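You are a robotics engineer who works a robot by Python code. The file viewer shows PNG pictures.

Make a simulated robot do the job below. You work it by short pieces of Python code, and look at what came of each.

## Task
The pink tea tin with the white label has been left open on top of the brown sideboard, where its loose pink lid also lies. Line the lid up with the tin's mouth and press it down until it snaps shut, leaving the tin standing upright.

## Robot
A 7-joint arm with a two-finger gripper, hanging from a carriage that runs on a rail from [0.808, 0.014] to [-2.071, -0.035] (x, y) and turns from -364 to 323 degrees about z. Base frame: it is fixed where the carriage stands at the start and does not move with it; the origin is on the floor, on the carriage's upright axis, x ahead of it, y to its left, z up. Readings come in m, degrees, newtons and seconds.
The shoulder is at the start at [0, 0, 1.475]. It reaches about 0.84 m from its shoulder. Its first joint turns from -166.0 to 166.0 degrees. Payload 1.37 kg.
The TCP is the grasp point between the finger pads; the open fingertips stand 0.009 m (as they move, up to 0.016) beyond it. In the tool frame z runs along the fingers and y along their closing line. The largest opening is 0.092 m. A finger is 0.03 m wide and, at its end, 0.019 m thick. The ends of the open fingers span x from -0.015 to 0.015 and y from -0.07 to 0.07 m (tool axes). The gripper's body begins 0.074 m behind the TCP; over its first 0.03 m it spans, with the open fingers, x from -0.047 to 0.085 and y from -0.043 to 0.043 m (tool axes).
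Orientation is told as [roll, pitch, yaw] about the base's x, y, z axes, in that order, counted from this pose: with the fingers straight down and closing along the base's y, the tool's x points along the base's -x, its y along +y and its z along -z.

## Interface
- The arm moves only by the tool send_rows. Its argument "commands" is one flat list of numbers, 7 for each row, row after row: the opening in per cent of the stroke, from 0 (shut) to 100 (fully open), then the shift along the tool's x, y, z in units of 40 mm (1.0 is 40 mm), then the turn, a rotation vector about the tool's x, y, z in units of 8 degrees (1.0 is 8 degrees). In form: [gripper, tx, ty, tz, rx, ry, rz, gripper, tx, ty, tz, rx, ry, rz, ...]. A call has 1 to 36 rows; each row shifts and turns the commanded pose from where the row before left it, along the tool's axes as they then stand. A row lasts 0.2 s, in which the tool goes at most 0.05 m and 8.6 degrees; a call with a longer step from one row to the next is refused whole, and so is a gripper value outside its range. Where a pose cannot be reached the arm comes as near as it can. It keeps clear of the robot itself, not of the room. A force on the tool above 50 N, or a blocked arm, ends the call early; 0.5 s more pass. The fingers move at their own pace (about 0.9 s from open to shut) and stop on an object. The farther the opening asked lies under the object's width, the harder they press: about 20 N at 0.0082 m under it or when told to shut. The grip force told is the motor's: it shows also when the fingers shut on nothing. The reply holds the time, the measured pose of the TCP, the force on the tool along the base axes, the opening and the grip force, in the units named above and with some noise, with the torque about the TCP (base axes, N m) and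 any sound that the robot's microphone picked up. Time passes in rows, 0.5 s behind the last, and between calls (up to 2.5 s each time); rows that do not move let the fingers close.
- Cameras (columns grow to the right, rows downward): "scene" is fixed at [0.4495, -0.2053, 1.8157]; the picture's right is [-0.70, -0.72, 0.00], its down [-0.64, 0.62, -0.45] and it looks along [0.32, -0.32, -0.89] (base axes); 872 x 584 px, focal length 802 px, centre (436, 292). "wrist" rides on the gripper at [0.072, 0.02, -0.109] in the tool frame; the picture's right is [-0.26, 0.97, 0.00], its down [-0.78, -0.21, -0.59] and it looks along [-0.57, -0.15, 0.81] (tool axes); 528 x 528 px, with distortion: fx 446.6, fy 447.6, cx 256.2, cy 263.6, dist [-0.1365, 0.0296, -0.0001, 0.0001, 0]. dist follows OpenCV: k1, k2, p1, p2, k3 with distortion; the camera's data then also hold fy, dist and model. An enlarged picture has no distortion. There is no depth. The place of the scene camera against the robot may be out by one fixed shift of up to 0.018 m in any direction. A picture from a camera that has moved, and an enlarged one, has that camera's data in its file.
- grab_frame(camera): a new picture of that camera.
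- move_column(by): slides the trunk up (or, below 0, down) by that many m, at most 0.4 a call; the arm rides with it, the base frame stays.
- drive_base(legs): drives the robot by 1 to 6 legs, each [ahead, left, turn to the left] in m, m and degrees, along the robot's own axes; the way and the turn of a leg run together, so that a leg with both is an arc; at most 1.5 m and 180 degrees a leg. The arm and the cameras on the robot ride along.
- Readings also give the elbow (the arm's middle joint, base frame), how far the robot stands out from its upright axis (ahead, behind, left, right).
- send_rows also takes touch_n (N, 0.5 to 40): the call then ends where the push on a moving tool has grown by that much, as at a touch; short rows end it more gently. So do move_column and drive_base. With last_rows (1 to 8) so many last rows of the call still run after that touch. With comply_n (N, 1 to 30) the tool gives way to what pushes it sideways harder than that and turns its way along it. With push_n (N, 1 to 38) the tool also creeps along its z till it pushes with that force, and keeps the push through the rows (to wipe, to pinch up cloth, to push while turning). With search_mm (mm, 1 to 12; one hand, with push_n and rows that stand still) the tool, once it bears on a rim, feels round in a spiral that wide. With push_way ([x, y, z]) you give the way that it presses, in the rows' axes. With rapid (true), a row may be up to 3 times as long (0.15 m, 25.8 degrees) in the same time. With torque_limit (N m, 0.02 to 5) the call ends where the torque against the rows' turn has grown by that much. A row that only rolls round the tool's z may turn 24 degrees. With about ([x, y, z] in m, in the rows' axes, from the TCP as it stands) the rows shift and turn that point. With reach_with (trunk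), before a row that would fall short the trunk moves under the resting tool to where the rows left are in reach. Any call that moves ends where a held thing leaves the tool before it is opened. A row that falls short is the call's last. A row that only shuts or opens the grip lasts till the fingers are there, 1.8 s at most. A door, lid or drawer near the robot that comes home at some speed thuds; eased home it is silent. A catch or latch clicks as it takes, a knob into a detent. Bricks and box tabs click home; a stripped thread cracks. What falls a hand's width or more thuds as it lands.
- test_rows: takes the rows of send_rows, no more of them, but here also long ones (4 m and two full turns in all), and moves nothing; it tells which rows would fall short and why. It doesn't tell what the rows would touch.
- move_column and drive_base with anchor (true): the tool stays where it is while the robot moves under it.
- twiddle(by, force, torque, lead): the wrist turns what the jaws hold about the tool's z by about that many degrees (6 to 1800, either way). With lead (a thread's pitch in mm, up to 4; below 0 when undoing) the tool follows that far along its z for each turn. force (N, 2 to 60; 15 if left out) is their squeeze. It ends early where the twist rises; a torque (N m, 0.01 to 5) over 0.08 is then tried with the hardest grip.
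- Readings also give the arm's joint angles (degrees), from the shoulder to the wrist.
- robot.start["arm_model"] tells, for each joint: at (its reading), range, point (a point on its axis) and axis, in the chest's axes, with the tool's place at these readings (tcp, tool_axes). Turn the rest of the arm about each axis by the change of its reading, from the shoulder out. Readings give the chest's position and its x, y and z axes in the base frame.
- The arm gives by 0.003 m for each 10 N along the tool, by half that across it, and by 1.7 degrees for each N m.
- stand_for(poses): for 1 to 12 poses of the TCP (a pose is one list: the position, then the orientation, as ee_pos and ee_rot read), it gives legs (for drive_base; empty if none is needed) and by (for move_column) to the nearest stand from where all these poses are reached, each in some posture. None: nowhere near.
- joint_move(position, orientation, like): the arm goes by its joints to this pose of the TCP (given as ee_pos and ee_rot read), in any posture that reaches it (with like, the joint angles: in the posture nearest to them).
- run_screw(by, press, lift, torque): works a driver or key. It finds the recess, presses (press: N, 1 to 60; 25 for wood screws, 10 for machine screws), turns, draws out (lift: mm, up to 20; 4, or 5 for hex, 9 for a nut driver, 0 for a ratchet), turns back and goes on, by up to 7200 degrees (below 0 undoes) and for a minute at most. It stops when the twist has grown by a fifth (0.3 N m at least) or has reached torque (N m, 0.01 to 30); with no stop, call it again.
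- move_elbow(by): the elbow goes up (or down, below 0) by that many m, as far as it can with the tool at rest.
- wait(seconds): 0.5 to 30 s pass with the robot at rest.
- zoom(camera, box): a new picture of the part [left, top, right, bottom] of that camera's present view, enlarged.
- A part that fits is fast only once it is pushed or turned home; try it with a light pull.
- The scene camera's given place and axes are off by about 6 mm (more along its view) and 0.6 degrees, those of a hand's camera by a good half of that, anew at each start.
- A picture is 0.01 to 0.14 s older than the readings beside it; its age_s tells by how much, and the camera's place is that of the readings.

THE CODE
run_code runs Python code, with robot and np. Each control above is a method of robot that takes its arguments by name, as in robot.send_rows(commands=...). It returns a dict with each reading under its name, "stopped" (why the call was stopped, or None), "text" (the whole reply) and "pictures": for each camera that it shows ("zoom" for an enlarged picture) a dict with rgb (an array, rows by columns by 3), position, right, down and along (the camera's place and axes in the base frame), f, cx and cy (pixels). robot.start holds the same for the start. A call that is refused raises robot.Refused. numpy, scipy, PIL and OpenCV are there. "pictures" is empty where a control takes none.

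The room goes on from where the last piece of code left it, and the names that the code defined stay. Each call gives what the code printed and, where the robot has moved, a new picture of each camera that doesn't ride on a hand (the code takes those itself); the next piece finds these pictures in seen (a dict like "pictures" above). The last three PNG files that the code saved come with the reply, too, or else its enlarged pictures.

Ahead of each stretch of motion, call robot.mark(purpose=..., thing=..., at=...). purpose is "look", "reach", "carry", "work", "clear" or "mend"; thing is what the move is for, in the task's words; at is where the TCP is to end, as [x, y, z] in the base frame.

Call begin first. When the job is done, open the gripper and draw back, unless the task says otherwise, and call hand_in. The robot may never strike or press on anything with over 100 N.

Request:
begin()

```text
The code runs in /workdir/runs/start0.
clock: 0.0
ee_pos: [0.2119, -0.2971, 1.1686]
ee_rot: [0.0, 0.1, 0.0]
ft_force: [-0.1, -0.4, -0.2]
torque: [0.02, 0.02, 0.04]
gripper_width: 0.0914
gripper_force: 0.0
joint angles: [45.2, -28.0, 91.3, 51.9, 0.0, -115.2, -45.2]
elbow: [0.0575, -0.0584, 1.2962]
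trunk travel left (down, up): [-0.514, 0.146]
robot x, y, heading: [0.0007, -0.0015, -0.1]
stands out: [0.344, 0.133, 0.133, 0.369]
chest position: [-0.0003, -0.0005, 1.4755]
chest axes: [[1.0, 0.0, 0.0], [0.0, 1.0, 0.0], [0.0, 0.0, 1.0]]
at 0 s; pictures: scene
```

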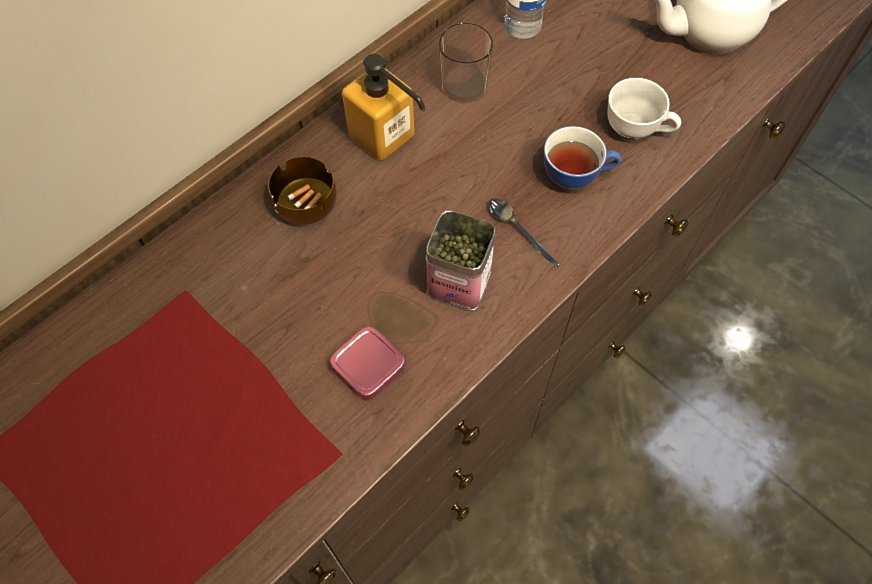

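```python
from PIL import Image
import cv2
print(robot.start.keys())
print(robot.start['arm_model'])
def sv(p,name): Image.fromarray(np.asarray(p['rgb']).astype(np.uint8)).save(name)
S=robot.start['pictures']['scene']
print({k:v for k,v in S.items() if k!='rgb'})
z1=robot.zoom(camera='scene',box=[400,195,530,325]); Z1=z1['pictures']['zoom']; sv(Z1,'z1.png')
print({k:v for k,v in Z1.items() if k!='rgb'},Z1['rgb'].shape)
z2=robot.zoom(camera='scene',box=[305,300,435,430]); Z2=z2['pictures']['zoom']; sv(Z2,'z2.png')
w=robot.grab_frame(camera='wrist'); W0=w['pictures']['wrist']; sv(W0,'w0.png')
print({k:v for k,v in W0.items() if k!='rgb'})
```

```text
dict_keys(['stopped', 'text', 'clock', 'ee_pos', 'ee_rot', 'ft_force', 'torque', 'gripper_width', 'gripper_force', 'joint angles', 'elbow', 'trunk travel left (down, up)', 'robot x, y, heading', 'stands out', 'chest position', 'chest axes', 'pictures', 'arm_model'])
{'at': [45.22, -28.02, 91.32, 51.86, -0.01, -115.16, -45.24], 'range': [[-164.0, 164.0], [-66.0, 124.0], [-26.0, 95.0], [2.0, 147.0], [-164.0, 164.0], [-115.0, 115.0], [-172.0, 172.0]], 'point': [[0.0, 0.0, 0.0983], [0.0, 0.0, 0.0], [-0.0516, 0.052, -0.1376], [0.0576, -0.0581, -0.1763], [0.1275, -0.1285, -0.1684], [0.2109, -0.2983, -0.0842], [0.2109, -0.2983, -0.1542]], 'axis': [[0.0, 0.0, -1.0], [-0.7099, -0.7043, 0.0], [-0.7099, -0.7043, 0.0], [-0.7099, -0.7043, 0.0], [0.6375, -0.6425, 0.4252], [-0.7099, -0.7043, 0.0001], [-0.0001, -0.0001, -1.0]], 'slides': [False, False, False, False, False, False, False], 'tcp': [0.2109, -0.2983, -0.3072], 'tool_axes': [[-1.0, -0.0001, 0.0001], [-0.0001, 1.0, -0.0001], [-0.0001, -0.0001, -1.0]]}
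{'position': array([ 0.4495, -0.2053,  1.8157]), 'right': array([-0.6986, -0.7155,  0.    ]), 'down': array([-0.6385,  0.6234, -0.4514]), 'along': array([ 0.323 , -0.3153, -0.8923]), 'f': 802.3, 'cx': 436.0, 'cy': 292.0, 'age_s': 0.021}
{'position': array([ 0.4495, -0.2053,  1.8157]), 'right': array([-0.6986, -0.7155,  0.    ]), 'down': array([-0.6385,  0.6234, -0.4514]), 'along': array([ 0.323 , -0.3153, -0.8923]), 'f': 3604.0, 'cx': 305.7, 'cy': 435.8, 'age_s': 0.021} (584, 872, 3)
{'position': array([ 0.1389, -0.2791,  1.2758]), 'right': array([ 2.624e-01,  9.650e-01, -2.000e-04]), 'down': array([ 0.7804, -0.212 ,  0.5882]), 'along': array([ 0.5677, -0.1546, -0.8086]), 'f': 446.6, 'cx': 256.2, 'cy': 263.6, 'fy': 447.6, 'dist': array([-1.365e-01,  2.960e-02, -1.000e-04,  1.000e-04,  0.000e+00]), 'model': 'radial', 'age_s': 0.034}
at 0 s; pictures: z1.png, z2.png, w0.png
```

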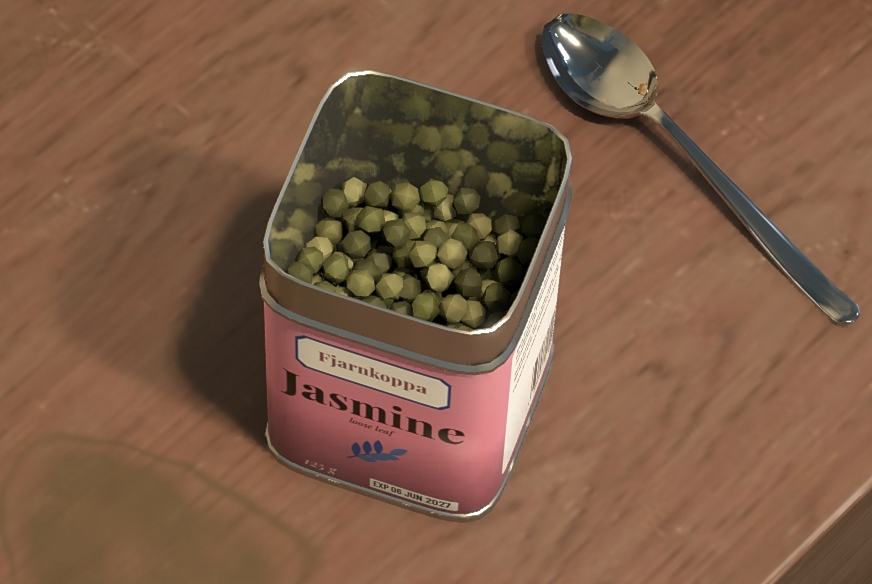

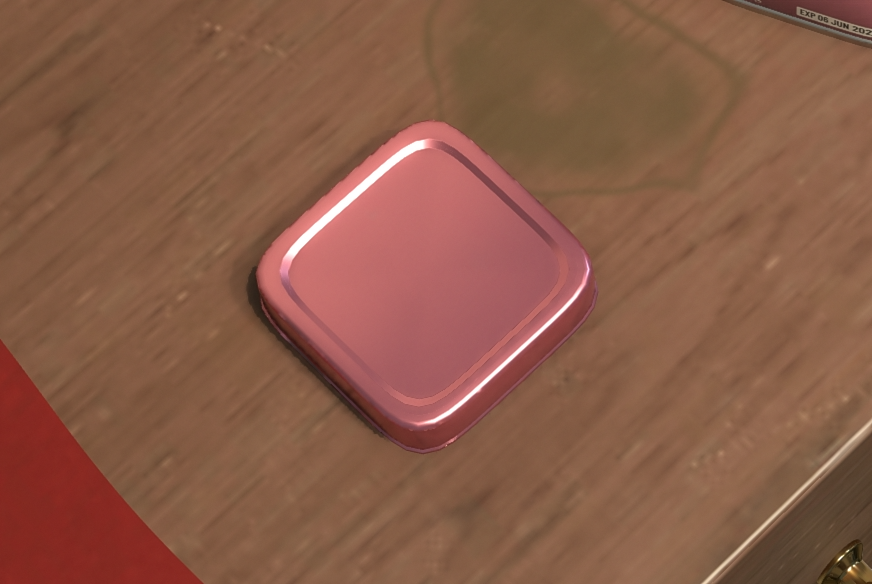

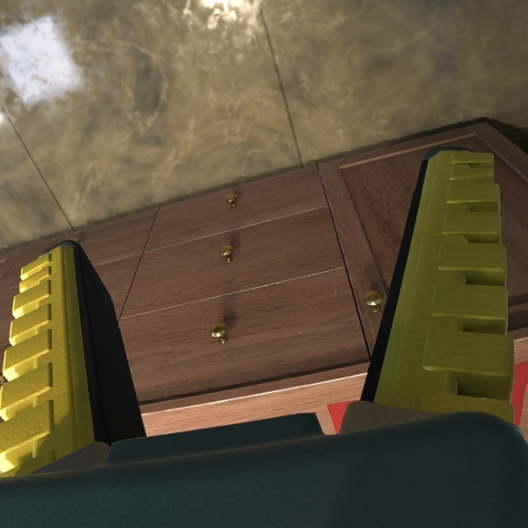

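```python
def ray(P,uv):
    u,v=uv
    if 'dist' in P and P.get('dist') is not None:
        K=np.array([[P['f'],0,P['cx']],[0,P.get('fy',P['f']),P['cy']],[0,0,1]])
        x,y=cv2.undistortPointsIter(np.array([[[u,v]]],float),K,np.array(P['dist']),None,None,(3,50,1e-9))[0,0]
    else:
        x=(u-P['cx'])/P['f'];y=(v-P['cy'])/P.get('fy',P['f'])
    d=x*np.array(P['right'])+y*np.array(P['down'])+np.array(P['along'])
    return np.array(P['position']),d/np.linalg.norm(d)
def proj(P,X):
    X=np.atleast_2d(X)-P['position']
    x=X@P['right']/(X@P['along']);y=X@P['down']/(X@P['along'])
    if 'dist' in P and P.get('dist') is not None:
        k1,k2,p1,p2,k3=P['dist'];r2=x*x+y*y;g=1+k1*r2+k2*r2**2+k3*r2**3
        x,y=x*g+2*p1*x*y+p2*(r2+2*x*x),y*g+p1*(r2+2*y*y)+2*p2*x*y
    return np.c_[x*P['f']+P['cx'],y*P.get('fy',P['f'])+P['cy']]
def tri(*obs):
    A=np.zeros((3,3));b=np.zeros(3);rs=[ray(P,uv) for P,uv in obs]
    for o,d in rs:
        M=np.eye(3)-np.outer(d,d);A+=M;b+=M@o
    X=np.linalg.solve(A,b)
    return X,[np.linalg.norm(np.cross(X-o,d)) for o,d in rs]
def onz(P,uv,z):
    o,d=ray(P,uv);return o+d*(z-o[2])/d[2]
np.set_printoptions(precision=4,suppress=True)
for a,b in [((467,433),(219,332)),((462,479),(226,253)),((459,512),(233,200)),((322,573),(373,299)),((341,454),(328,404))]:
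    print(tri((S,a),(W0,b)))
z=robot.zoom(camera='wrist',box=[290,340,400,450]); Zw=z['pictures']['zoom']; sv(Zw,'a.png')
z=robot.zoom(camera='scene',box=[280,400,520,584]); Zs=z['pictures']['zoom']; sv(Zs,'b.png')
```

```text
(array([ 0.656 , -0.4781,  0.7175]), [np.float64(0.008869548415788419), np.float64(0.008869548415788703)])
(array([ 0.6505, -0.4744,  0.4843]), [np.float64(0.011193464193836045), np.float64(0.011193464193836274)])
(array([ 0.6451, -0.4685,  0.2558]), [np.float64(0.010050481271193746), np.float64(0.010050481271193835)])
(array([ 0.6605, -0.2085,  0.7063]), [np.float64(0.008292230250791755), np.float64(0.00829223025079166)])
(array([ 0.7201, -0.3152,  0.8552]), [np.float64(0.007551004107739574), np.float64(0.007551004107739488)])
at 0 s; pictures: a.png, b.png
```

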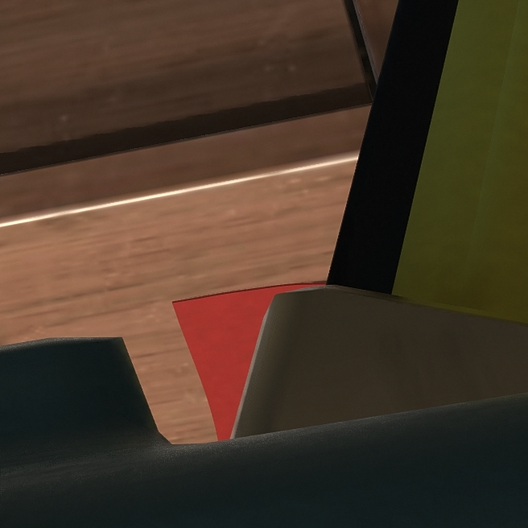

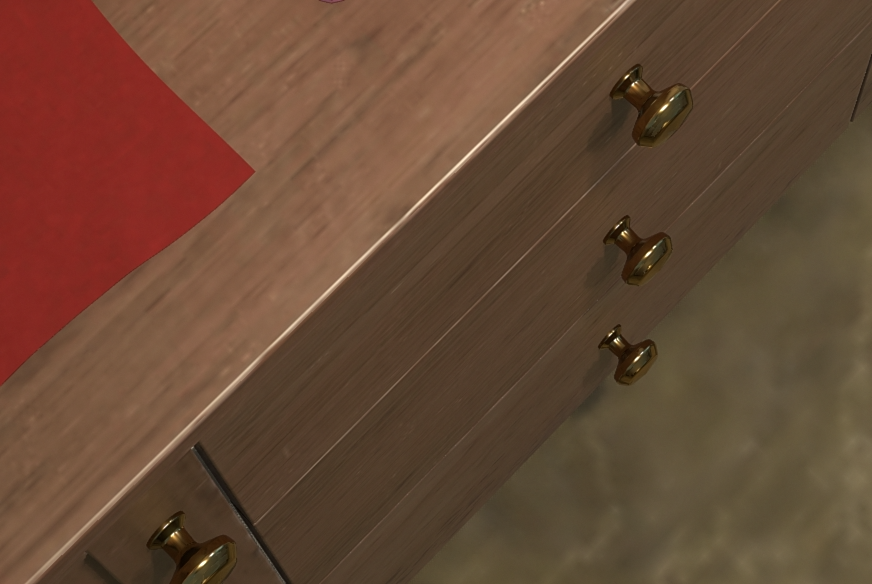

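```python
print(tri((Zs,(255,172)),(Zw,(172,302))))
zt=0.855
lidc=[onz(Z2,p,zt+0.015) for p in [(433,110),(603,272),(420,440),(245,275)]]
print(np.array(lidc),np.mean(lidc,0))
for i in range(4):
    d=lidc[(i+1)%4]-lidc[i];print(np.linalg.norm(d),np.degrees(np.arctan2(d[1],d[0])))
for h in (0.09,0.1,0.11,0.12):
    tc=[onz(Z1,p,zt+h) for p in [(340,62),(580,130),(500,345),(255,268)]]
    print(h,np.array(tc),np.mean(tc,0))
for i in range(4):
    d=tc[(i+1)%4]-tc[i];print(np.linalg.norm(d),np.degrees(np.arctan2(d[1],d[0])))
print([onz(Z1,p,zt) for p in [(488,528),(258,452)]])
for n,p in dict(edge1=(323,540),edge2=(576,291),edge3=(870,3),spoon=(500,210),cup=(573,175),syrup=(380,140),ash=(302,205),wall=(200,210)).items(): print(n,onz(S,p,zt))
```

```text
(array([ 0.7173, -0.3169,  0.8583]), [np.float64(0.008118971728817875), np.float64(0.008118971728817856)])
[[ 0.8184 -0.4448  0.87  ]
 [ 0.7477 -0.4454  0.87  ]
 [ 0.7468 -0.3751  0.87  ]
 [ 0.8175 -0.3726  0.87  ]] [ 0.7826 -0.4095  0.87  ]
0.07067985225589866 -179.5144543480047
0.07027766685040902 90.75048678606058
0.07077794570815168 2.0479791667456464
0.0722072071198783 -89.3135493317061
0.09 [[ 0.8435 -0.6036  0.945 ]
 [ 0.7798 -0.6362  0.945 ]
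 [ 0.7474 -0.5706  0.945 ]
 [ 0.8118 -0.5393  0.945 ]] [ 0.7956 -0.5874  0.945 ]
0.1 [[ 0.839  -0.599   0.955 ]
 [ 0.776  -0.6313  0.955 ]
 [ 0.744  -0.5664  0.955 ]
 [ 0.8077 -0.5355  0.955 ]] [ 0.7917 -0.583   0.955 ]
0.11 [[ 0.8344 -0.5945  0.965 ]
 [ 0.7723 -0.6263  0.965 ]
 [ 0.7406 -0.5622  0.965 ]
 [ 0.8035 -0.5317  0.965 ]] [ 0.7877 -0.5787  0.965 ]
0.12 [[ 0.8299 -0.5899  0.975 ]
 [ 0.7685 -0.6214  0.975 ]
 [ 0.7372 -0.558   0.975 ]
 [ 0.7993 -0.5278  0.975 ]] [ 0.7837 -0.5743  0.975 ]
0.06904951362950133 -152.86700319033062
0.07067671699951407 116.28843924835675
0.06910747349329872 25.891273080271493
0.06917993272010929 -63.76440149284552
[array([ 0.7379, -0.5619,  0.855 ]), array([ 0.8033, -0.5308,  0.855 ])]
edge1 [ 0.6581 -0.2256  0.855 ]
edge2 [ 0.667  -0.6803  0.855 ]
edge3 [ 0.68   -1.4256  0.855 ]
spoon [ 0.827  -0.7004  0.855 ]
cup [ 0.7945 -0.8195  0.855 ]
syrup [ 1.0362 -0.6619  0.855 ]
ash [ 1.0292 -0.5053  0.855 ]
wall [ 1.1236 -0.3967  0.855 ]
at 0 s; pictures: none, as the robot has not moved
```

```python
for a,b in [((467,433),(219,332)),((462,479),(226,253)),((459,512),(233,200)),((322,573),(373,299)),((341,454),(328,404))]:
    X,_=tri((S,a),(W0,b))
    o,d=ray(S,a);p1=o+d*((X-o)@d);o,d=ray(W0,b);p2=o+d*((X-o)@d);print('wrist-scene',p2-p1)
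for dy in (0.016,0,-0.016):
    poses=[[0.783,-0.41+dy,0.875,0,0,1],[0.783,-0.41+dy,1.02,0,0,1],[0.787,-0.578+dy,1.02,0,0,26],[0.787,-0.578+dy,0.96,0,0,26]]
    r=robot.stand_for(poses=poses);print(dy,r['text'])
from scipy.spatial.transform import Rotation as Rot
from scipy.optimize import least_squares
AM=robot.start['arm_model']
def fk(q):
    R=np.eye(3);t=np.zeros(3);pts=[]
    for i in range(7):
        a=np.array(AM['axis'][i]);a=a/np.linalg.norm(a);p=np.array(AM['point'][i]);pts.append(R@p+t)
        Ri=Rot.from_rotvec(a*np.radians(q[i]-AM['at'][i])).as_matrix()
        t=R@(p-Ri@p)+t;R=R@Ri
    return R@np.array(AM['tcp'])+t,R@np.array(AM['tool_axes']).T,np.array(pts)
print(fk([0,90,0,2,0,-90,0]))
print(max((np.linalg.norm(fk([0,90,a,b,0,-90,0])[2][5]),a,b) for a in range(-26,30,2) for b in range(2,30,2)))
```

```text
wrist-scene [-0.0031 -0.0171  0.0035]
wrist-scene [-0.003  -0.0219  0.0038]
wrist-scene [-0.0018 -0.0198  0.003 ]
wrist-scene [ 0.0024 -0.0164  0.0004]
wrist-scene [ 0.     -0.015   0.0016]
0.016 legs: None
by: None
0 legs: None
by: None
-0.016 legs: None
by: None
(array([ 0.6119, -0.0604, -0.2127]), array([[-0.9994,  0.0002,  0.0349],
       [ 0.0002,  1.    ,  0.    ],
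       [-0.0349,  0.    , -0.9994]]), array([[ 0.    ,  0.    ,  0.0983],
       [ 0.    ,  0.    ,  0.    ],
       [ 0.1559, -0.    , -0.    ],
       [ 0.3118, -0.0001,  0.0351],
       [ 0.4061, -0.    ,  0.0033],
       [ 0.6041, -0.0604,  0.0102],
       [ 0.6065, -0.0604, -0.0597]]))
(np.float64(0.6119996487547104), -12, 20)
at 0 s; pictures: scene
```

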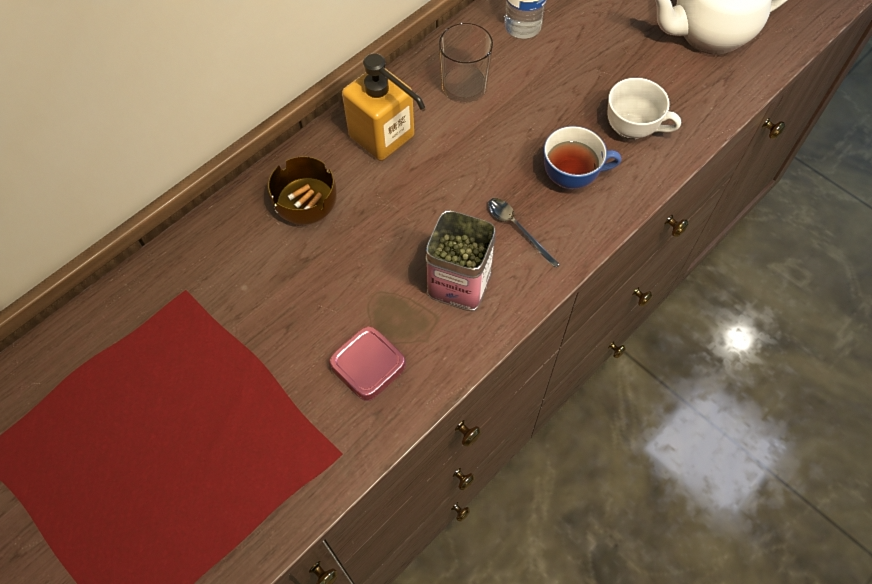

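```python
R0=np.diag([-1.,1,-1])
def R_of(rpy): return Rot.from_euler('xyz',rpy,degrees=True).as_matrix()@R0
def rpy_of(R): return Rot.from_matrix(R@R0.T).as_euler('xyz',degrees=True)
def sf(poses):
    r=robot.stand_for(poses=[list(map(float,p)) for p in poses]);return r['text'].replace('\n',' ')
for yaw in (1,-89,91,-179):
    print('lid',yaw,sf([[0.783,-0.425,0.875,0,0,yaw]]))
for y in (-0.50,-0.53,-0.55,-0.57,-0.58,-0.594):
  for yaw in (26,-64):
    print('tin',y,yaw,sf([[0.787,y,0.97,0,0,yaw]]))
for pitch in (-5,-10,-15,-20,-30,-45):
    print('tin pitch',pitch,R_of([0,pitch,-64])[:,2],sf([[0.787,-0.594,0.97,0,pitch,-64]]))
```

```text
lid 1 legs: [[0.5835, 0.0098, 0.0]] by: -0.3
lid -89 legs: [[0.5835, 0.0098, 0.0]] by: -0.3
lid 91 legs: [[0.5835, 0.0098, 0.0]] by: -0.3
lid -179 legs: [[0.5835, 0.0098, 0.0]] by: -0.3
tin -0.5 26 legs: [[0.7296, 0.0122, 0.0]] by: -0.3
tin -0.5 -64 legs: [[0.7296, 0.0122, 0.0]] by: -0.3
tin -0.53 26 legs: [[0.7296, 0.0122, 0.0]] by: -0.3
tin -0.53 -64 legs: [[0.7296, 0.0122, 0.0]] by: -0.3
tin -0.55 26 legs: [[0.7296, 0.0122, 0.0]] by: -0.3
tin -0.55 -64 legs: [[0.7296, 0.0122, 0.0]] by: -0.3
tin -0.57 26 legs: [[0.7296, 0.0122, 0.0]] by: -0.3
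tin -0.57 -64 legs: [[0.7296, 0.0122, 0.0]] by: -0.3
tin -0.58 26 legs: None by: None
tin -0.58 -64 legs: None by: None
tin -0.594 26 legs: None by: None
tin -0.594 -64 legs: None by: None
tin pitch -5 [ 0.0382 -0.0783 -0.9962] legs: [[0.7561, 0.0127, 0.0]] by: -0.3
tin pitch -10 [ 0.0761 -0.1561 -0.9848] legs: [[0.6937, 0.0116, 0.0]] by: -0.3
tin pitch -15 [ 0.1135 -0.2326 -0.9659] legs: [[0.6937, 0.0116, 0.0]] by: -0.3
tin pitch -20 [ 0.1499 -0.3074 -0.9397] legs: [[0.6937, 0.0116, 0.0]] by: -0.3
tin pitch -30 [ 0.2192 -0.4494 -0.866 ] legs: [[0.6748, 0.0113, 0.0]] by: -0.3
tin pitch -45 [ 0.31   -0.6355 -0.7071] legs: [[0.5311, 0.0089, 0.0]] by: -0.3
at 0 s; pictures: scene
```

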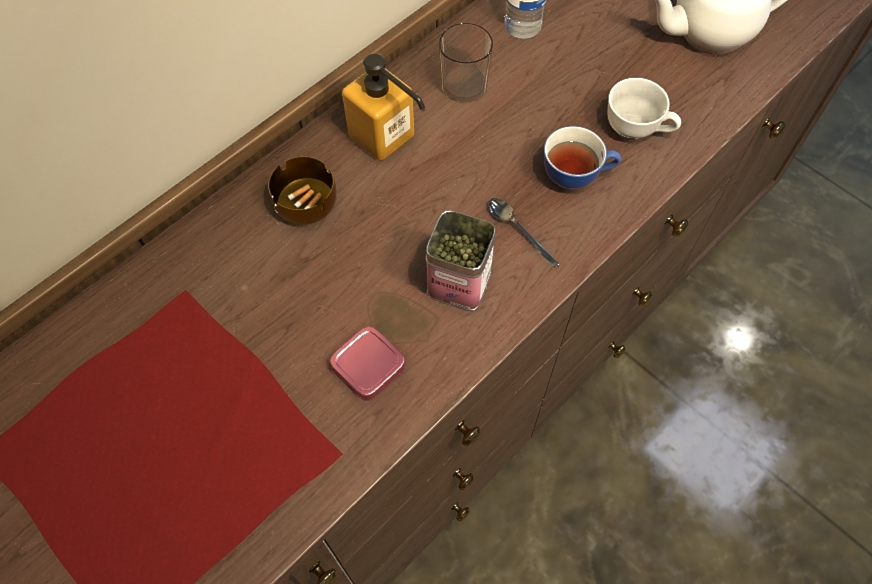

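```python
def path_rows(p0,Ra,pts,grip):
    # pts: list of (p,R) per row
    rows=[];p=np.array(p0,float);R=Ra
    for i,(q,Q) in enumerate(pts):
        t=R.T@(q-p)/0.04;rv=np.degrees(Rot.from_matrix(R.T@Q).as_rotvec())/8
        g=grip[i] if hasattr(grip,'__len__') else grip
        rows+= [float(g),*map(float,t),*map(float,rv)];p=np.array(q);R=Q
    return rows
def ease(n):
    s=np.arange(1,n+1)/n;return 0.5*s+0.5*(3*s**2-2*s**3)
def line(p0,Ra,p1,Rb,n,e=True):
    rv=Rot.from_matrix(Ra.T@Rb).as_rotvec();ss=ease(n) if e else np.arange(1,n+1)/n
    return [(np.array(p0)+(np.array(p1)-np.array(p0))*s,Ra@Rot.from_rotvec(rv*s).as_matrix()) for s in ss]
def pose(r): return np.array(r['ee_pos'],float),R_of(r['ee_rot'])
p0,Ra=pose(robot.start)
Rg=R_of([0,-10,-89])
rows=path_rows(p0,Ra,line(p0,Ra,[0.012,-0.425,1.175],Rg,14),100)
t=robot.test_rows(commands=rows);print(t['text'])
print(sf([[0.783,-0.425,0.872,0,-10,-89],[0.783,-0.425,1.0,0,-10,-89],[0.787,-0.594,1.01,0,-10,-64],[0.787,-0.594,0.96,0,-10,-64],[0.787,-0.605,0.96,0,-10,-64]]))
```

```text
every row is in reach
legs: None by: None
at 0 s; pictures: scene
```

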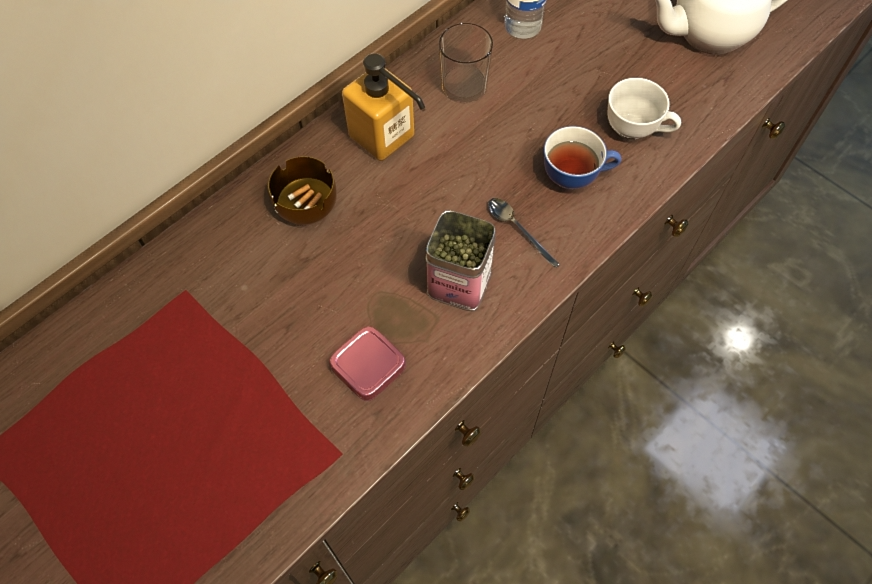

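```python
print(sf([[0.783,-0.425,0.872,0,-10,-89],[0.783,-0.425,1.0,0,-10,-89],[0.787,-0.594,1.01,0,-10,-64],[0.787,-0.594,0.96,0,-10,-64]]))
print(sf([[0.783,-0.425,0.872,0,-12,-89],[0.783,-0.425,1.0,0,-12,-89],[0.787,-0.594,1.01,0,-12,-64],[0.787,-0.594,0.96,0,-12,-64]]))
print(sf([[0.787,-0.605,0.96,0,-10,-64]]))
lo,hi=np.array(AM['range']).T
def ik(p,R,chest,q0):
    def f(q):
        a,B,_=fk(q);return np.r_[a+chest-p,0.2*Rot.from_matrix(B.T@R).as_rotvec(),1e-6*(q-q0)]
    s=least_squares(f,np.clip(q0,lo+.01,hi-.01),bounds=(lo,hi));return s.x,np.linalg.norm(s.fun[:6])
for cz in (1.255,1.22):
  for P in [[0.783,-0.425,0.872,0,-10,-89],[0.783,-0.425,1.0,0,-10,-89],[0.787,-0.594,1.01,0,-10,-64],[0.787,-0.594,0.96,0,-10,-64],[0.787,-0.605,0.96,0,-10,-64],[0.787,-0.594,0.98,0,-3,-64]]:
    ch=np.array([0.77,0.013,cz]);q,e=ik(np.array(P[:3]),R_of(P[3:]),ch,np.array([82,20,50,50,0,-100,7.]))
    pts=fk(q)[2];print(cz,P,q.round(0),round(e,4),np.linalg.norm(pts[5]).round(3),(pts[3]+ch))
```

```text
legs: [[0.6937, 0.0116, 0.0]] by: -0.2
legs: [[0.6937, 0.0116, 0.0]] by: -0.2
legs: [[0.6937, 0.0116, 0.0]] by: -0.3
1.255 [0.783, -0.425, 0.872, 0, -10, -89] [  80.   -6.   48.   71.   -2. -103.    9.] 0.0 0.432 [ 0.7906 -0.0991  1.0079]
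1.255 [0.783, -0.425, 1.0, 0, -10, -89] [  80.  -13.   91.   41.   -2. -110.    9.] 0.0 0.401 [ 0.7927 -0.11    1.105 ]
1.255 [0.787, -0.594, 1.01, 0, -10, -64] [  84.   52.   29.   29.    3. -100.  -19.] 0.0 0.573 [ 0.7996 -0.2672  1.1679]
1.255 [0.787, -0.594, 0.96, 0, -10, -64] [ 84.  49.  26.  29.   3. -95. -19.] 0.0 0.577 [ 0.7992 -0.2626  1.1464]
1.255 [0.787, -0.605, 0.96, 0, -10, -64] [ 84.  55.  21.  26.   3. -92. -20.] 0.0 0.588 [ 0.7996 -0.2724  1.1597]
1.255 [0.787, -0.594, 0.98, 0, -3, -64] [ 83.  64.  13.  22.   1. -97. -19.] 0.0 0.599 [ 0.8063 -0.2852  1.1888]
1.22 [0.783, -0.425, 0.872, 0, -10, -89] [  80.   -7.   55.   69.   -2. -107.    9.] 0.0 0.42 [ 0.7919 -0.1057  0.9879]
1.22 [0.783, -0.425, 1.0, 0, -10, -89] [  80.   -9.   95.   38.   -2. -113.    9.] 0.0 0.399 [ 0.794  -0.1174  1.0887]
1.22 [0.787, -0.594, 1.01, 0, -10, -64] [  84.   55.   30.   29.    3. -104.  -19.] 0.0 0.572 [ 0.8001 -0.2715  1.1505]
1.22 [0.787, -0.594, 0.96, 0, -10, -64] [ 84.  51.  28.  29.   3. -99. -19.] 0.0 0.574 [ 0.7995 -0.2657  1.1256]
1.22 [0.787, -0.605, 0.96, 0, -10, -64] [ 84.  56.  23.  26.   3. -96. -19.] 0.0 0.585 [ 0.7999 -0.2746  1.1384]
1.22 [0.787, -0.594, 0.98, 0, -3, -64] [  83.   66.   15.   22.    1. -101.  -19.] 0.0 0.597 [ 0.8065 -0.2868  1.1689]
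at 0 s; pictures: scene
```

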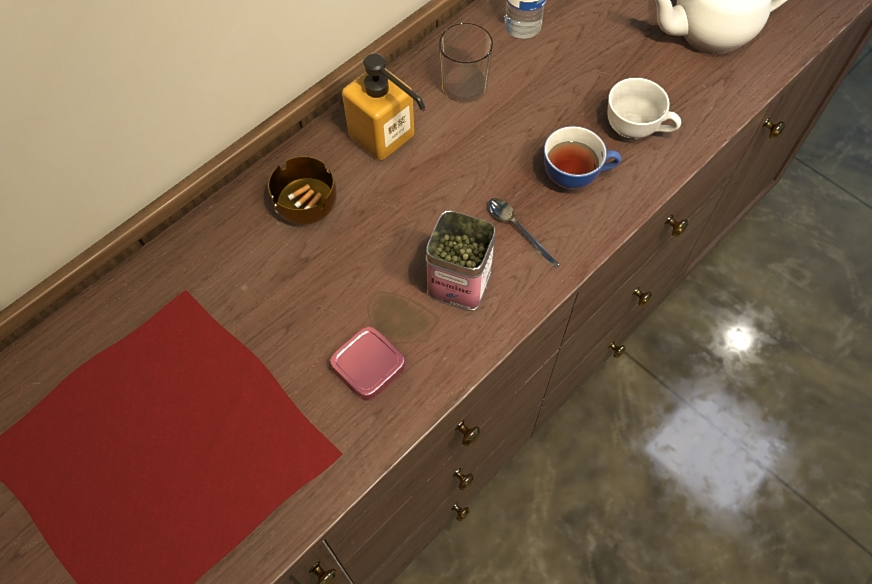

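```python
robot.mark(purpose='reach',thing='pink lid',at=[0.783,-0.415,1.175])
r=robot.send_rows(commands=rows);print(r['text']);print(r['pictures'].keys())
if not r['stopped']:
    r=robot.drive_base(legs=[[0.77,0.013,0]]);print(r['text'])
    W1=robot.grab_frame(camera='wrist')['pictures']['wrist'];sv(W1,'w1.png')
```

```text
clock: 3.3
ee_pos: [0.0121, -0.4263, 1.1745]
ee_rot: [0.1, -10.0, -89.0]
ft_force: [-0.3, -0.1, -1.4]
torque: [0.03, 0.02, 0.01]
gripper_width: 0.0914
gripper_force: 0.0
joint angles: [79.4, -18.8, 85.4, 49.3, -1.7, -106.0, 8.9]
elbow: [0.0176, -0.1065, 1.2974]
joints allow a turn about the tool's z of: [160.0, -180.0]
trunk travel left (down, up): [-0.514, 0.146]
robot x, y, heading: [0.0007, -0.0015, -0.1]
stands out: [0.344, 0.094, 0.121, 0.458]
chest position: [-0.0003, -0.0005, 1.4755]
chest axes: [[1.0, 0.0, 0.0], [0.0, 1.0, 0.0], [0.0, 0.0, 1.0]]
dict_keys([])
clock: 7.7
ee_pos: [0.7973, -0.4124, 1.1758]
ee_rot: [-0.1, -10.1, -89.5]
ft_force: [-0.5, -0.2, 0.1]
torque: [0.03, 0.02, 0.0]
gripper_width: 0.0914
gripper_force: 0.1
joint angles: [79.5, -18.9, 85.3, 49.3, -1.8, -105.9, 8.7]
elbow: [0.8088, -0.0939, 1.2973]
trunk travel left (down, up): [-0.514, 0.146]
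robot x, y, heading: [0.7886, 0.0155, -0.5]
stands out: [0.344, 0.094, 0.121, 0.459]
chest position: [0.7908, 0.0133, 1.4746]
chest axes: [[1.0, -0.0092, 0.0], [0.0092, 1.0, -0.0001], [0.0, 0.0001, 1.0]]
at 8 s; pictures: scene, w1.png
```

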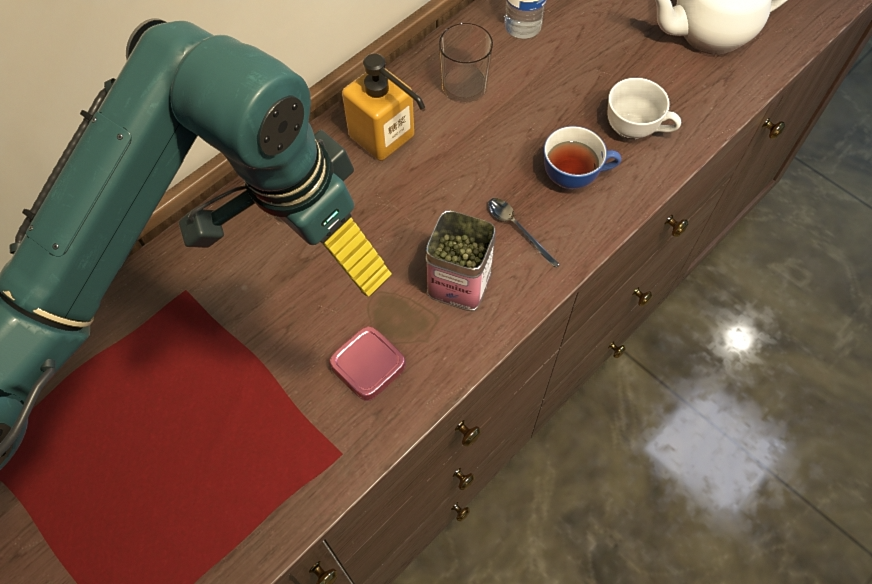

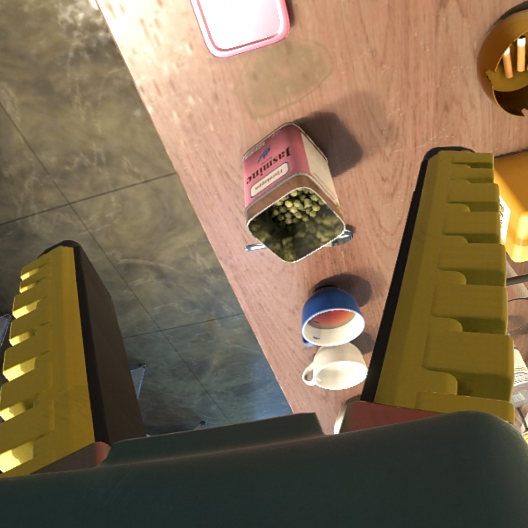

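```python
def zm(cam,box,name=None):
    P=robot.zoom(camera=cam,box=[int(b) for b in box])['pictures']['zoom']
    if name: sv(P,name)
    return P
T1=zm('wrist',[215,115,375,275],'t1.png');L1=zm('wrist',[180,0,300,120])
print({k:v for k,v in T1.items() if k!='rgb'})
print(tri((W1,(296,225)),(Z1,(419,201))))
robot.mark(purpose='reach',thing='pink lid',at=[0.797,-0.412,1.066])
r=robot.move_column(by=-0.11);print(r['text'])
W2=robot.grab_frame(camera='wrist')['pictures']['wrist'];sv(W2,'w2.png')
```

```text
{'position': array([ 0.8162, -0.3234,  1.2683]), 'right': array([ 0.9678, -0.2476,  0.0446]), 'down': array([-0.2037, -0.6669,  0.7168]), 'along': array([-0.1478, -0.7027, -0.6959]), 'f': 1440.2, 'cx': 135.0, 'cy': 490.6, 'age_s': 0.051}
(array([ 0.7942, -0.5855,  0.963 ]), [np.float64(0.007541620779455925), np.float64(0.007541620779455692)])
clock: 9.6
ee_pos: [0.7986, -0.4148, 1.0655]
ee_rot: [-0.1, -10.1, -89.4]
ft_force: [-0.4, -0.2, -0.1]
torque: [-0.01, 0.04, 0.0]
gripper_width: 0.0914
gripper_force: 0.0
joint angles: [79.5, -18.6, 84.9, 49.8, -1.8, -106.2, 8.7]
elbow: [0.811, -0.0923, 1.188]
trunk travel left (down, up): [-0.404, 0.256]
robot x, y, heading: [0.7889, 0.0154, -0.5]
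stands out: [0.344, 0.094, 0.121, 0.459]
chest position: [0.791, 0.0123, 1.3656]
chest axes: [[1.0, -0.0092, 0.0], [0.0092, 1.0, 0.0], [0.0, 0.0, 1.0]]
at 10 s; pictures: scene, t1.png, w2.png
```

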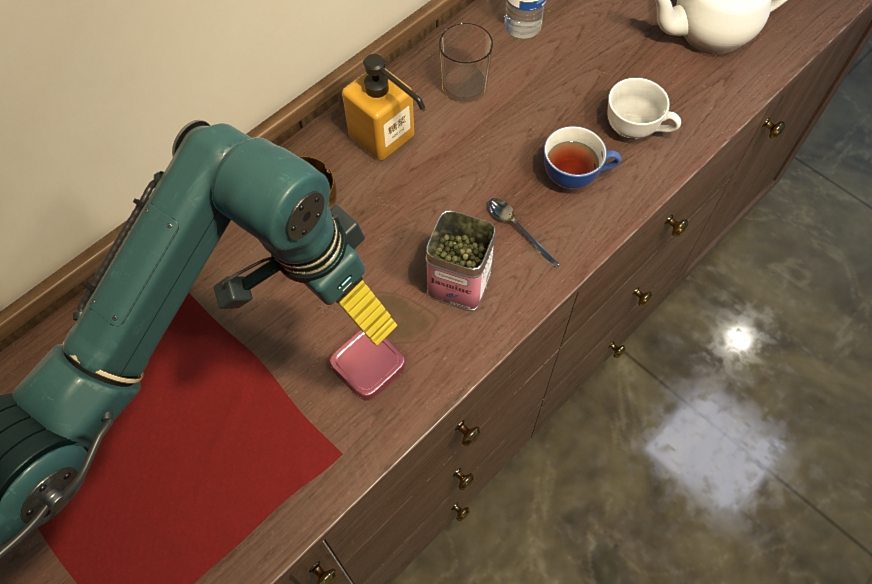

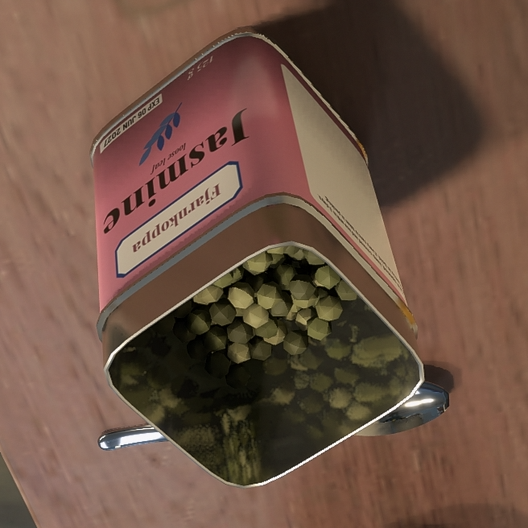

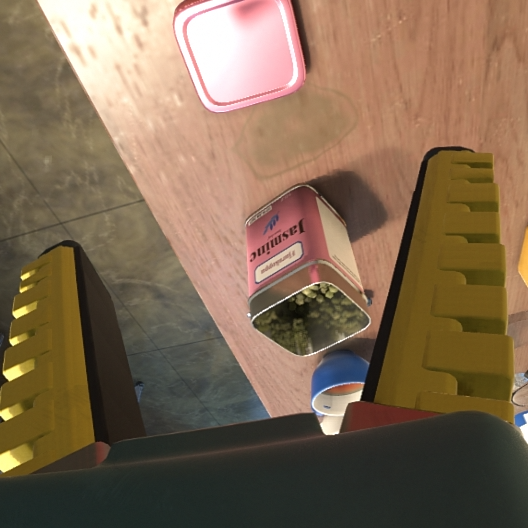

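```python
T2=zm('wrist',[215,175,405,365],'t2.png');L2=zm('wrist',[165,0,315,150],'l2.png')
T2s=[zm('wrist',[215,175,405,365]) for i in range(4)]
print([p['position'] for p in [T2]+T2s],[p['along'] for p in [T2]+T2s])
robot.mark(purpose='reach',thing='pink lid',at=[0.798,-0.414,0.966])
r=robot.move_column(by=-0.10);print(r['text'])
W3=robot.grab_frame(camera='wrist')['pictures']['wrist'];sv(W3,'w3.png')
```

```text
[array([ 0.8154, -0.3233,  1.1597]), array([ 0.8154, -0.3233,  1.1597]), array([ 0.8154, -0.3233,  1.1597]), array([ 0.8154, -0.3233,  1.1597]), array([ 0.8154, -0.3233,  1.1597])] [array([-0.1468, -0.702 , -0.6969]), array([-0.1468, -0.702 , -0.6969]), array([-0.1468, -0.702 , -0.6969]), array([-0.1468, -0.702 , -0.6969]), array([-0.1468, -0.702 , -0.6969])]
clock: 11.5
ee_pos: [0.7984, -0.4135, 0.9658]
ee_rot: [-0.1, -10.1, -89.4]
ft_force: [0.2, 0.4, 0.3]
torque: [-0.04, 0.02, 0.0]
gripper_width: 0.0914
gripper_force: 0.0
joint angles: [79.5, -18.6, 84.4, 50.2, -1.8, -106.0, 8.7]
elbow: [0.81, -0.0939, 1.0887]
trunk travel left (down, up): [-0.304, 0.356]
robot x, y, heading: [0.7889, 0.0154, -0.5]
stands out: [0.344, 0.094, 0.121, 0.459]
chest position: [0.7916, 0.0136, 1.268]
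chest axes: [[1.0, -0.0092, 0.0], [0.0092, 1.0, 0.0], [0.0, 0.0, 1.0]]
at 11 s; pictures: scene, t2.png, l2.png, w3.png
```

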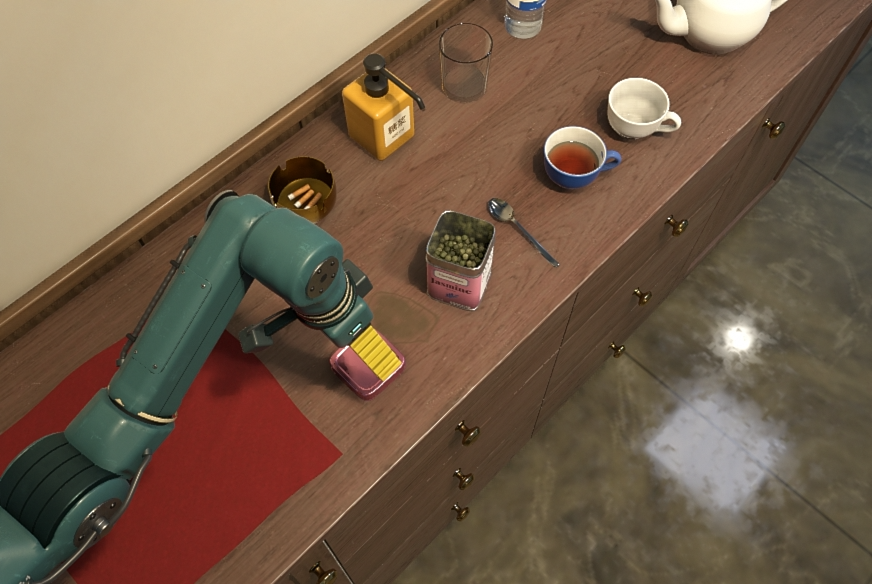

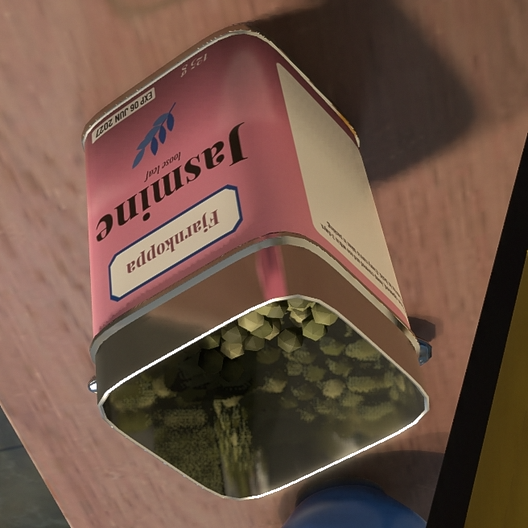

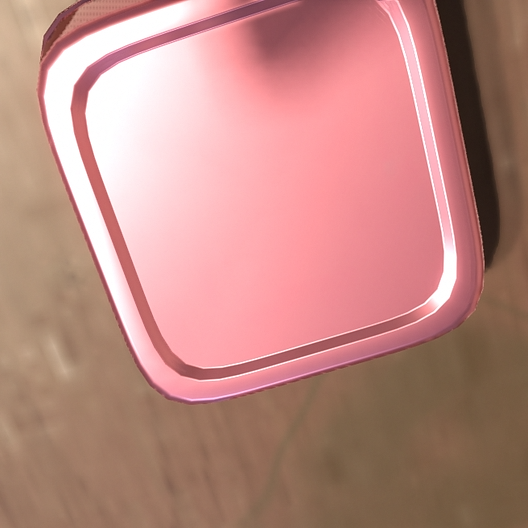

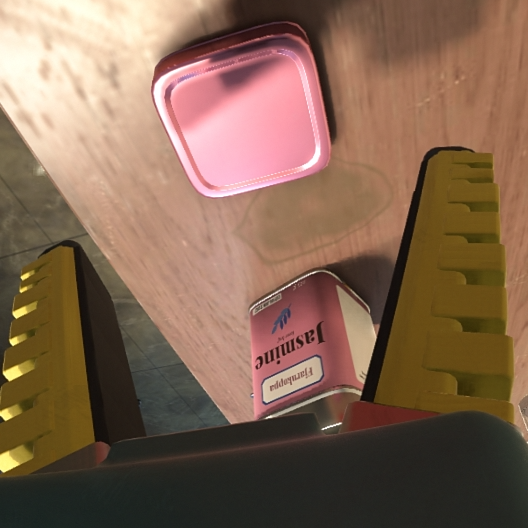

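```python
L3=zm('wrist',[140,10,340,210],'l3.png');T3=zm('wrist',[225,260,405,440],'t3.png')
g=robot.grab_frame(camera='scene');S3=g['pictures']['scene'];print(g['text'])
G3=zm('scene',[310,290,430,410],'g3.png')
for P in (W1,W2,W3,L3): print(P['position'],P['along'],P['right'])
```

```text
taken
[ 0.8162 -0.3234  1.2683] [-0.1478 -0.7027 -0.6959] [ 0.9678 -0.2476  0.0446]
[ 0.8154 -0.3233  1.1597] [-0.1468 -0.702  -0.6969] [ 0.968  -0.2471  0.045 ]
[ 0.8158 -0.324   1.0598] [-0.1477 -0.7027 -0.696 ] [ 0.9679 -0.2476  0.0445]
[ 0.8158 -0.324   1.0598] [-0.1477 -0.7027 -0.696 ] [ 0.9679 -0.2476  0.0445]
at 11 s; pictures: l3.png, t3.png, g3.png
```

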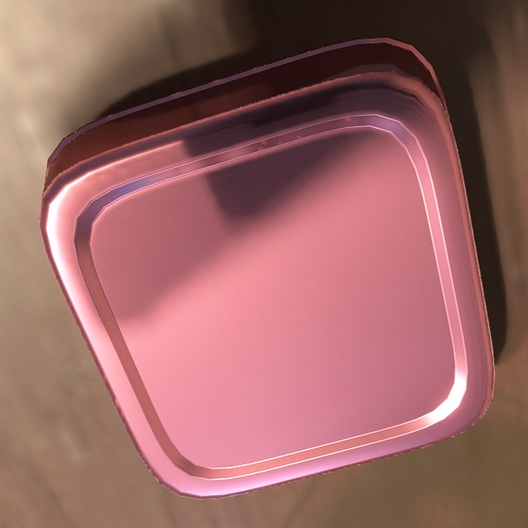

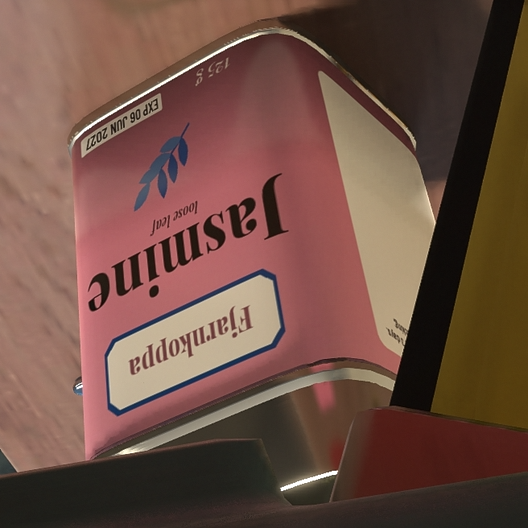

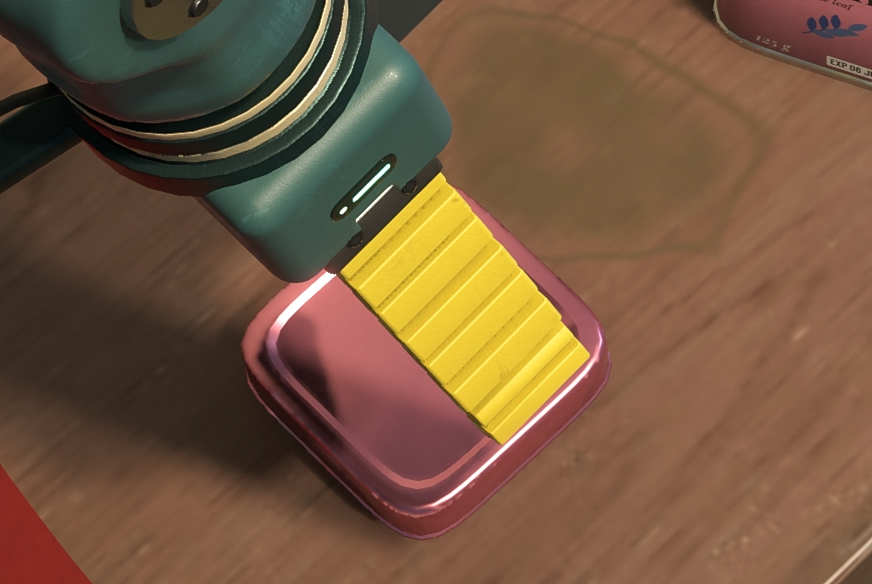

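```python
from scipy.ndimage import map_coordinates, gaussian_filter
def rsq(cx,cy,z,yaw,a,b,r,n=12,nc=3):
    pts=[]
    cs=[(a-r,b-r),(-(a-r),b-r),(-(a-r),-(b-r)),(a-r,-(b-r))]
    V=[]
    for k,(x,y) in enumerate(cs):
        for t in np.linspace(0,90,nc+1): V.append((x+r*np.cos(np.radians(90*k+t)),y+r*np.sin(np.radians(90*k+t))))
    V=np.array(V)
    for i in range(len(V)):
        A,B=V[i],V[(i+1)%len(V)];m=n if (i%(nc+1))==nc else 2
        for s in np.arange(m)/m: pts.append(A+(B-A)*s)
    pts=np.array(pts);c,s=np.cos(np.radians(yaw)),np.sin(np.radians(yaw))
    return np.c_[cx+c*pts[:,0]-s*pts[:,1],cy+s*pts[:,0]+c*pts[:,1],np.full(len(pts),z)]
def sdf(X,cx,cy,yaw,a,b,r):
    c,s=np.cos(np.radians(yaw)),np.sin(np.radians(yaw));dx=X[:,0]-cx;dy=X[:,1]-cy
    q=np.abs(np.c_[c*dx+s*dy,-s*dx+c*dy])-[a-r,b-r]
    return np.linalg.norm(np.maximum(q,0),axis=1)+np.minimum(q.max(1),0)-r
def onzs(P,UV,z):
    UV=np.array(UV,float);d=np.outer((UV[:,0]-P['cx'])/P['f'],P['right'])+np.outer((UV[:,1]-P['cy'])/P['f'],P['down'])+P['along']
    return P['position']+d*((z-P['position'][2])/d[:,2])[:,None]
def ridge(P,uv,w=5,thr=8):
    g=gaussian_filter(np.asarray(P['rgb'],float).mean(2),0.7);out=[]
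    for i in range(len(uv)):
        t=uv[(i+1)%len(uv)]-uv[i-1];t/=np.linalg.norm(t);n=np.array([-t[1],t[0]])
        if not(w+3<uv[i,0]<g.shape[1]-w-3 and w+3<uv[i,1]<g.shape[0]-w-3): continue
        s=np.arange(-w,w+.01,0.2)
        f=lambda o: np.mean([map_coordinates(g,[(uv[i,1]+n[1]*(s+o)+t[1]*k),(uv[i,0]+n[0]*(s+o)+t[0]*k)],order=1) for k in (-2,-1,0,1,2)],0)
        v=f(0)-np.maximum(f(2.5),f(-2.5));j=v.argmax()
        if v[j]>thr and 0<j<len(s)-1: out.append(uv[i]+n*s[j])
    return np.array(out)
def draw(P,curves=(),pts=(),sc=1):
    im=cv2.resize(np.asarray(P['rgb']).astype(np.uint8),None,fx=sc,fy=sc,interpolation=cv2.INTER_CUBIC)
    cols=[(0,255,0),(0,255,255),(255,255,0),(0,120,255),(255,255,255)]
    for k,C in enumerate(curves):
        cv2.polylines(im,[np.round(((proj(P,C)+.5)*sc-.5)*16).astype(np.int32)],True,cols[k%5],1,cv2.LINE_AA,4)
    for p in pts: cv2.circle(im,tuple(int(v) for v in np.round((np.array(p)+.5)*sc-.5)),1,(255,0,0),-1)
    return im
rimobs=[(T1,[(106,368),(115,351),(190,299),(270,248),(289,243),(312,250),(365,298),(418,352),(424,374),(414,393),(340,440),(262,484),(242,486),(222,478),(165,432),(112,386)]),
        (T2,[(99,406),(107,391),(190,345),(274,300),(298,296),(323,304),(372,344),(421,388),(428,404),(415,421),(340,460),(262,495),(238,499),(215,494),(160,460),(108,421)])]
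def fit(obs,x0,fix=()):
    x0=np.array(x0,float)
    def f(x):
        return np.concatenate([sdf(onzs(P,uv,x[2]),x[0],x[1],*x[3:]) for P,uv in obs]+[[100*(x[i]-x0[i]) for i in fix]])*1000
    s=least_squares(f,x0,loss='soft_l1',f_scale=0.3,x_scale=[.001,.001,.001,1,.001,.001,.001]);return s.x,np.sqrt(np.mean(s.fun**2))
xt,e=fit(rimobs,[0.79,-0.59,0.96,26,.034,.034,.01]);print(xt,e)
rimobs=[(P,ridge(P,proj(P,rsq(*xt)))) for P in (T1,T2)]
xt,e=fit(rimobs,xt);print('tin',xt,e)
xs,e=fit([(Z1,[(266,243),(300,157),(333,87),(349,74),(373,72),(460,97),(548,123),(566,139),(569,161),(540,240),(507,316),(492,330),(466,333),(380,307),(290,279),(271,263)])],xt,fix=[2])
rimS=ridge(Z1,proj(Z1,rsq(*xs)));xs,e=fit([(Z1,rimS)],xs,fix=[2]);print('tin scene',xs,e)
lidobs=[(L3,[(89,243),(97,215),(121,197),(230,162),(345,127),(377,127),(403,146),(417,178),(437,280),(455,375),(449,397),(432,414),(320,445),(222,468),(196,466),(178,452),(130,350)]),
        (L2,[(86,107),(90,88),(108,70),(240,26),(376,2),(392,22),(420,150),(444,270),(438,293),(420,307),(310,341),(208,368),(186,366),(167,351),(125,230)])]
xl,e=fit(lidobs,[0.79,-0.42,0.87,1,.027,.027,.008]);print(xl,e)
lidobs=[(P,ridge(P,proj(P,rsq(*xl)),w=4,thr=4)) for P in (L2,L3)]
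xl,e=fit(lidobs,xl);print('lid',xl,e)
Image.fromarray(np.hstack([draw(P,[rsq(*xt)],uv) for P,uv in rimobs])).save('a.png')
Image.fromarray(np.hstack([draw(P,[rsq(*xl)],uv) for P,uv in lidobs]+[draw(L1,[rsq(*xl)])])).save('b.png')
Image.fromarray(draw(Z1,[rsq(*xs)],rimS)).save('c.png')
```

```text
[ 0.798  -0.6012  0.9581 26.0418  0.0363  0.0362  0.0128] 0.5243609365102251
tin [ 0.7978 -0.6012  0.9579 25.9372  0.0367  0.0367  0.015 ] 0.30651070538982794
tin scene [ 0.7906 -0.5817  0.9579 25.6517  0.036   0.0358  0.0146] 0.22234523248428306
[ 0.7933 -0.4268  0.8668  0.9907  0.0298  0.03    0.0094] 0.2807228921881603
lid [ 0.7939 -0.4261  0.868   1.3945  0.0296  0.0301  0.0114] 0.13961470964829756
at 11 s; pictures: a.png, b.png, c.png
```

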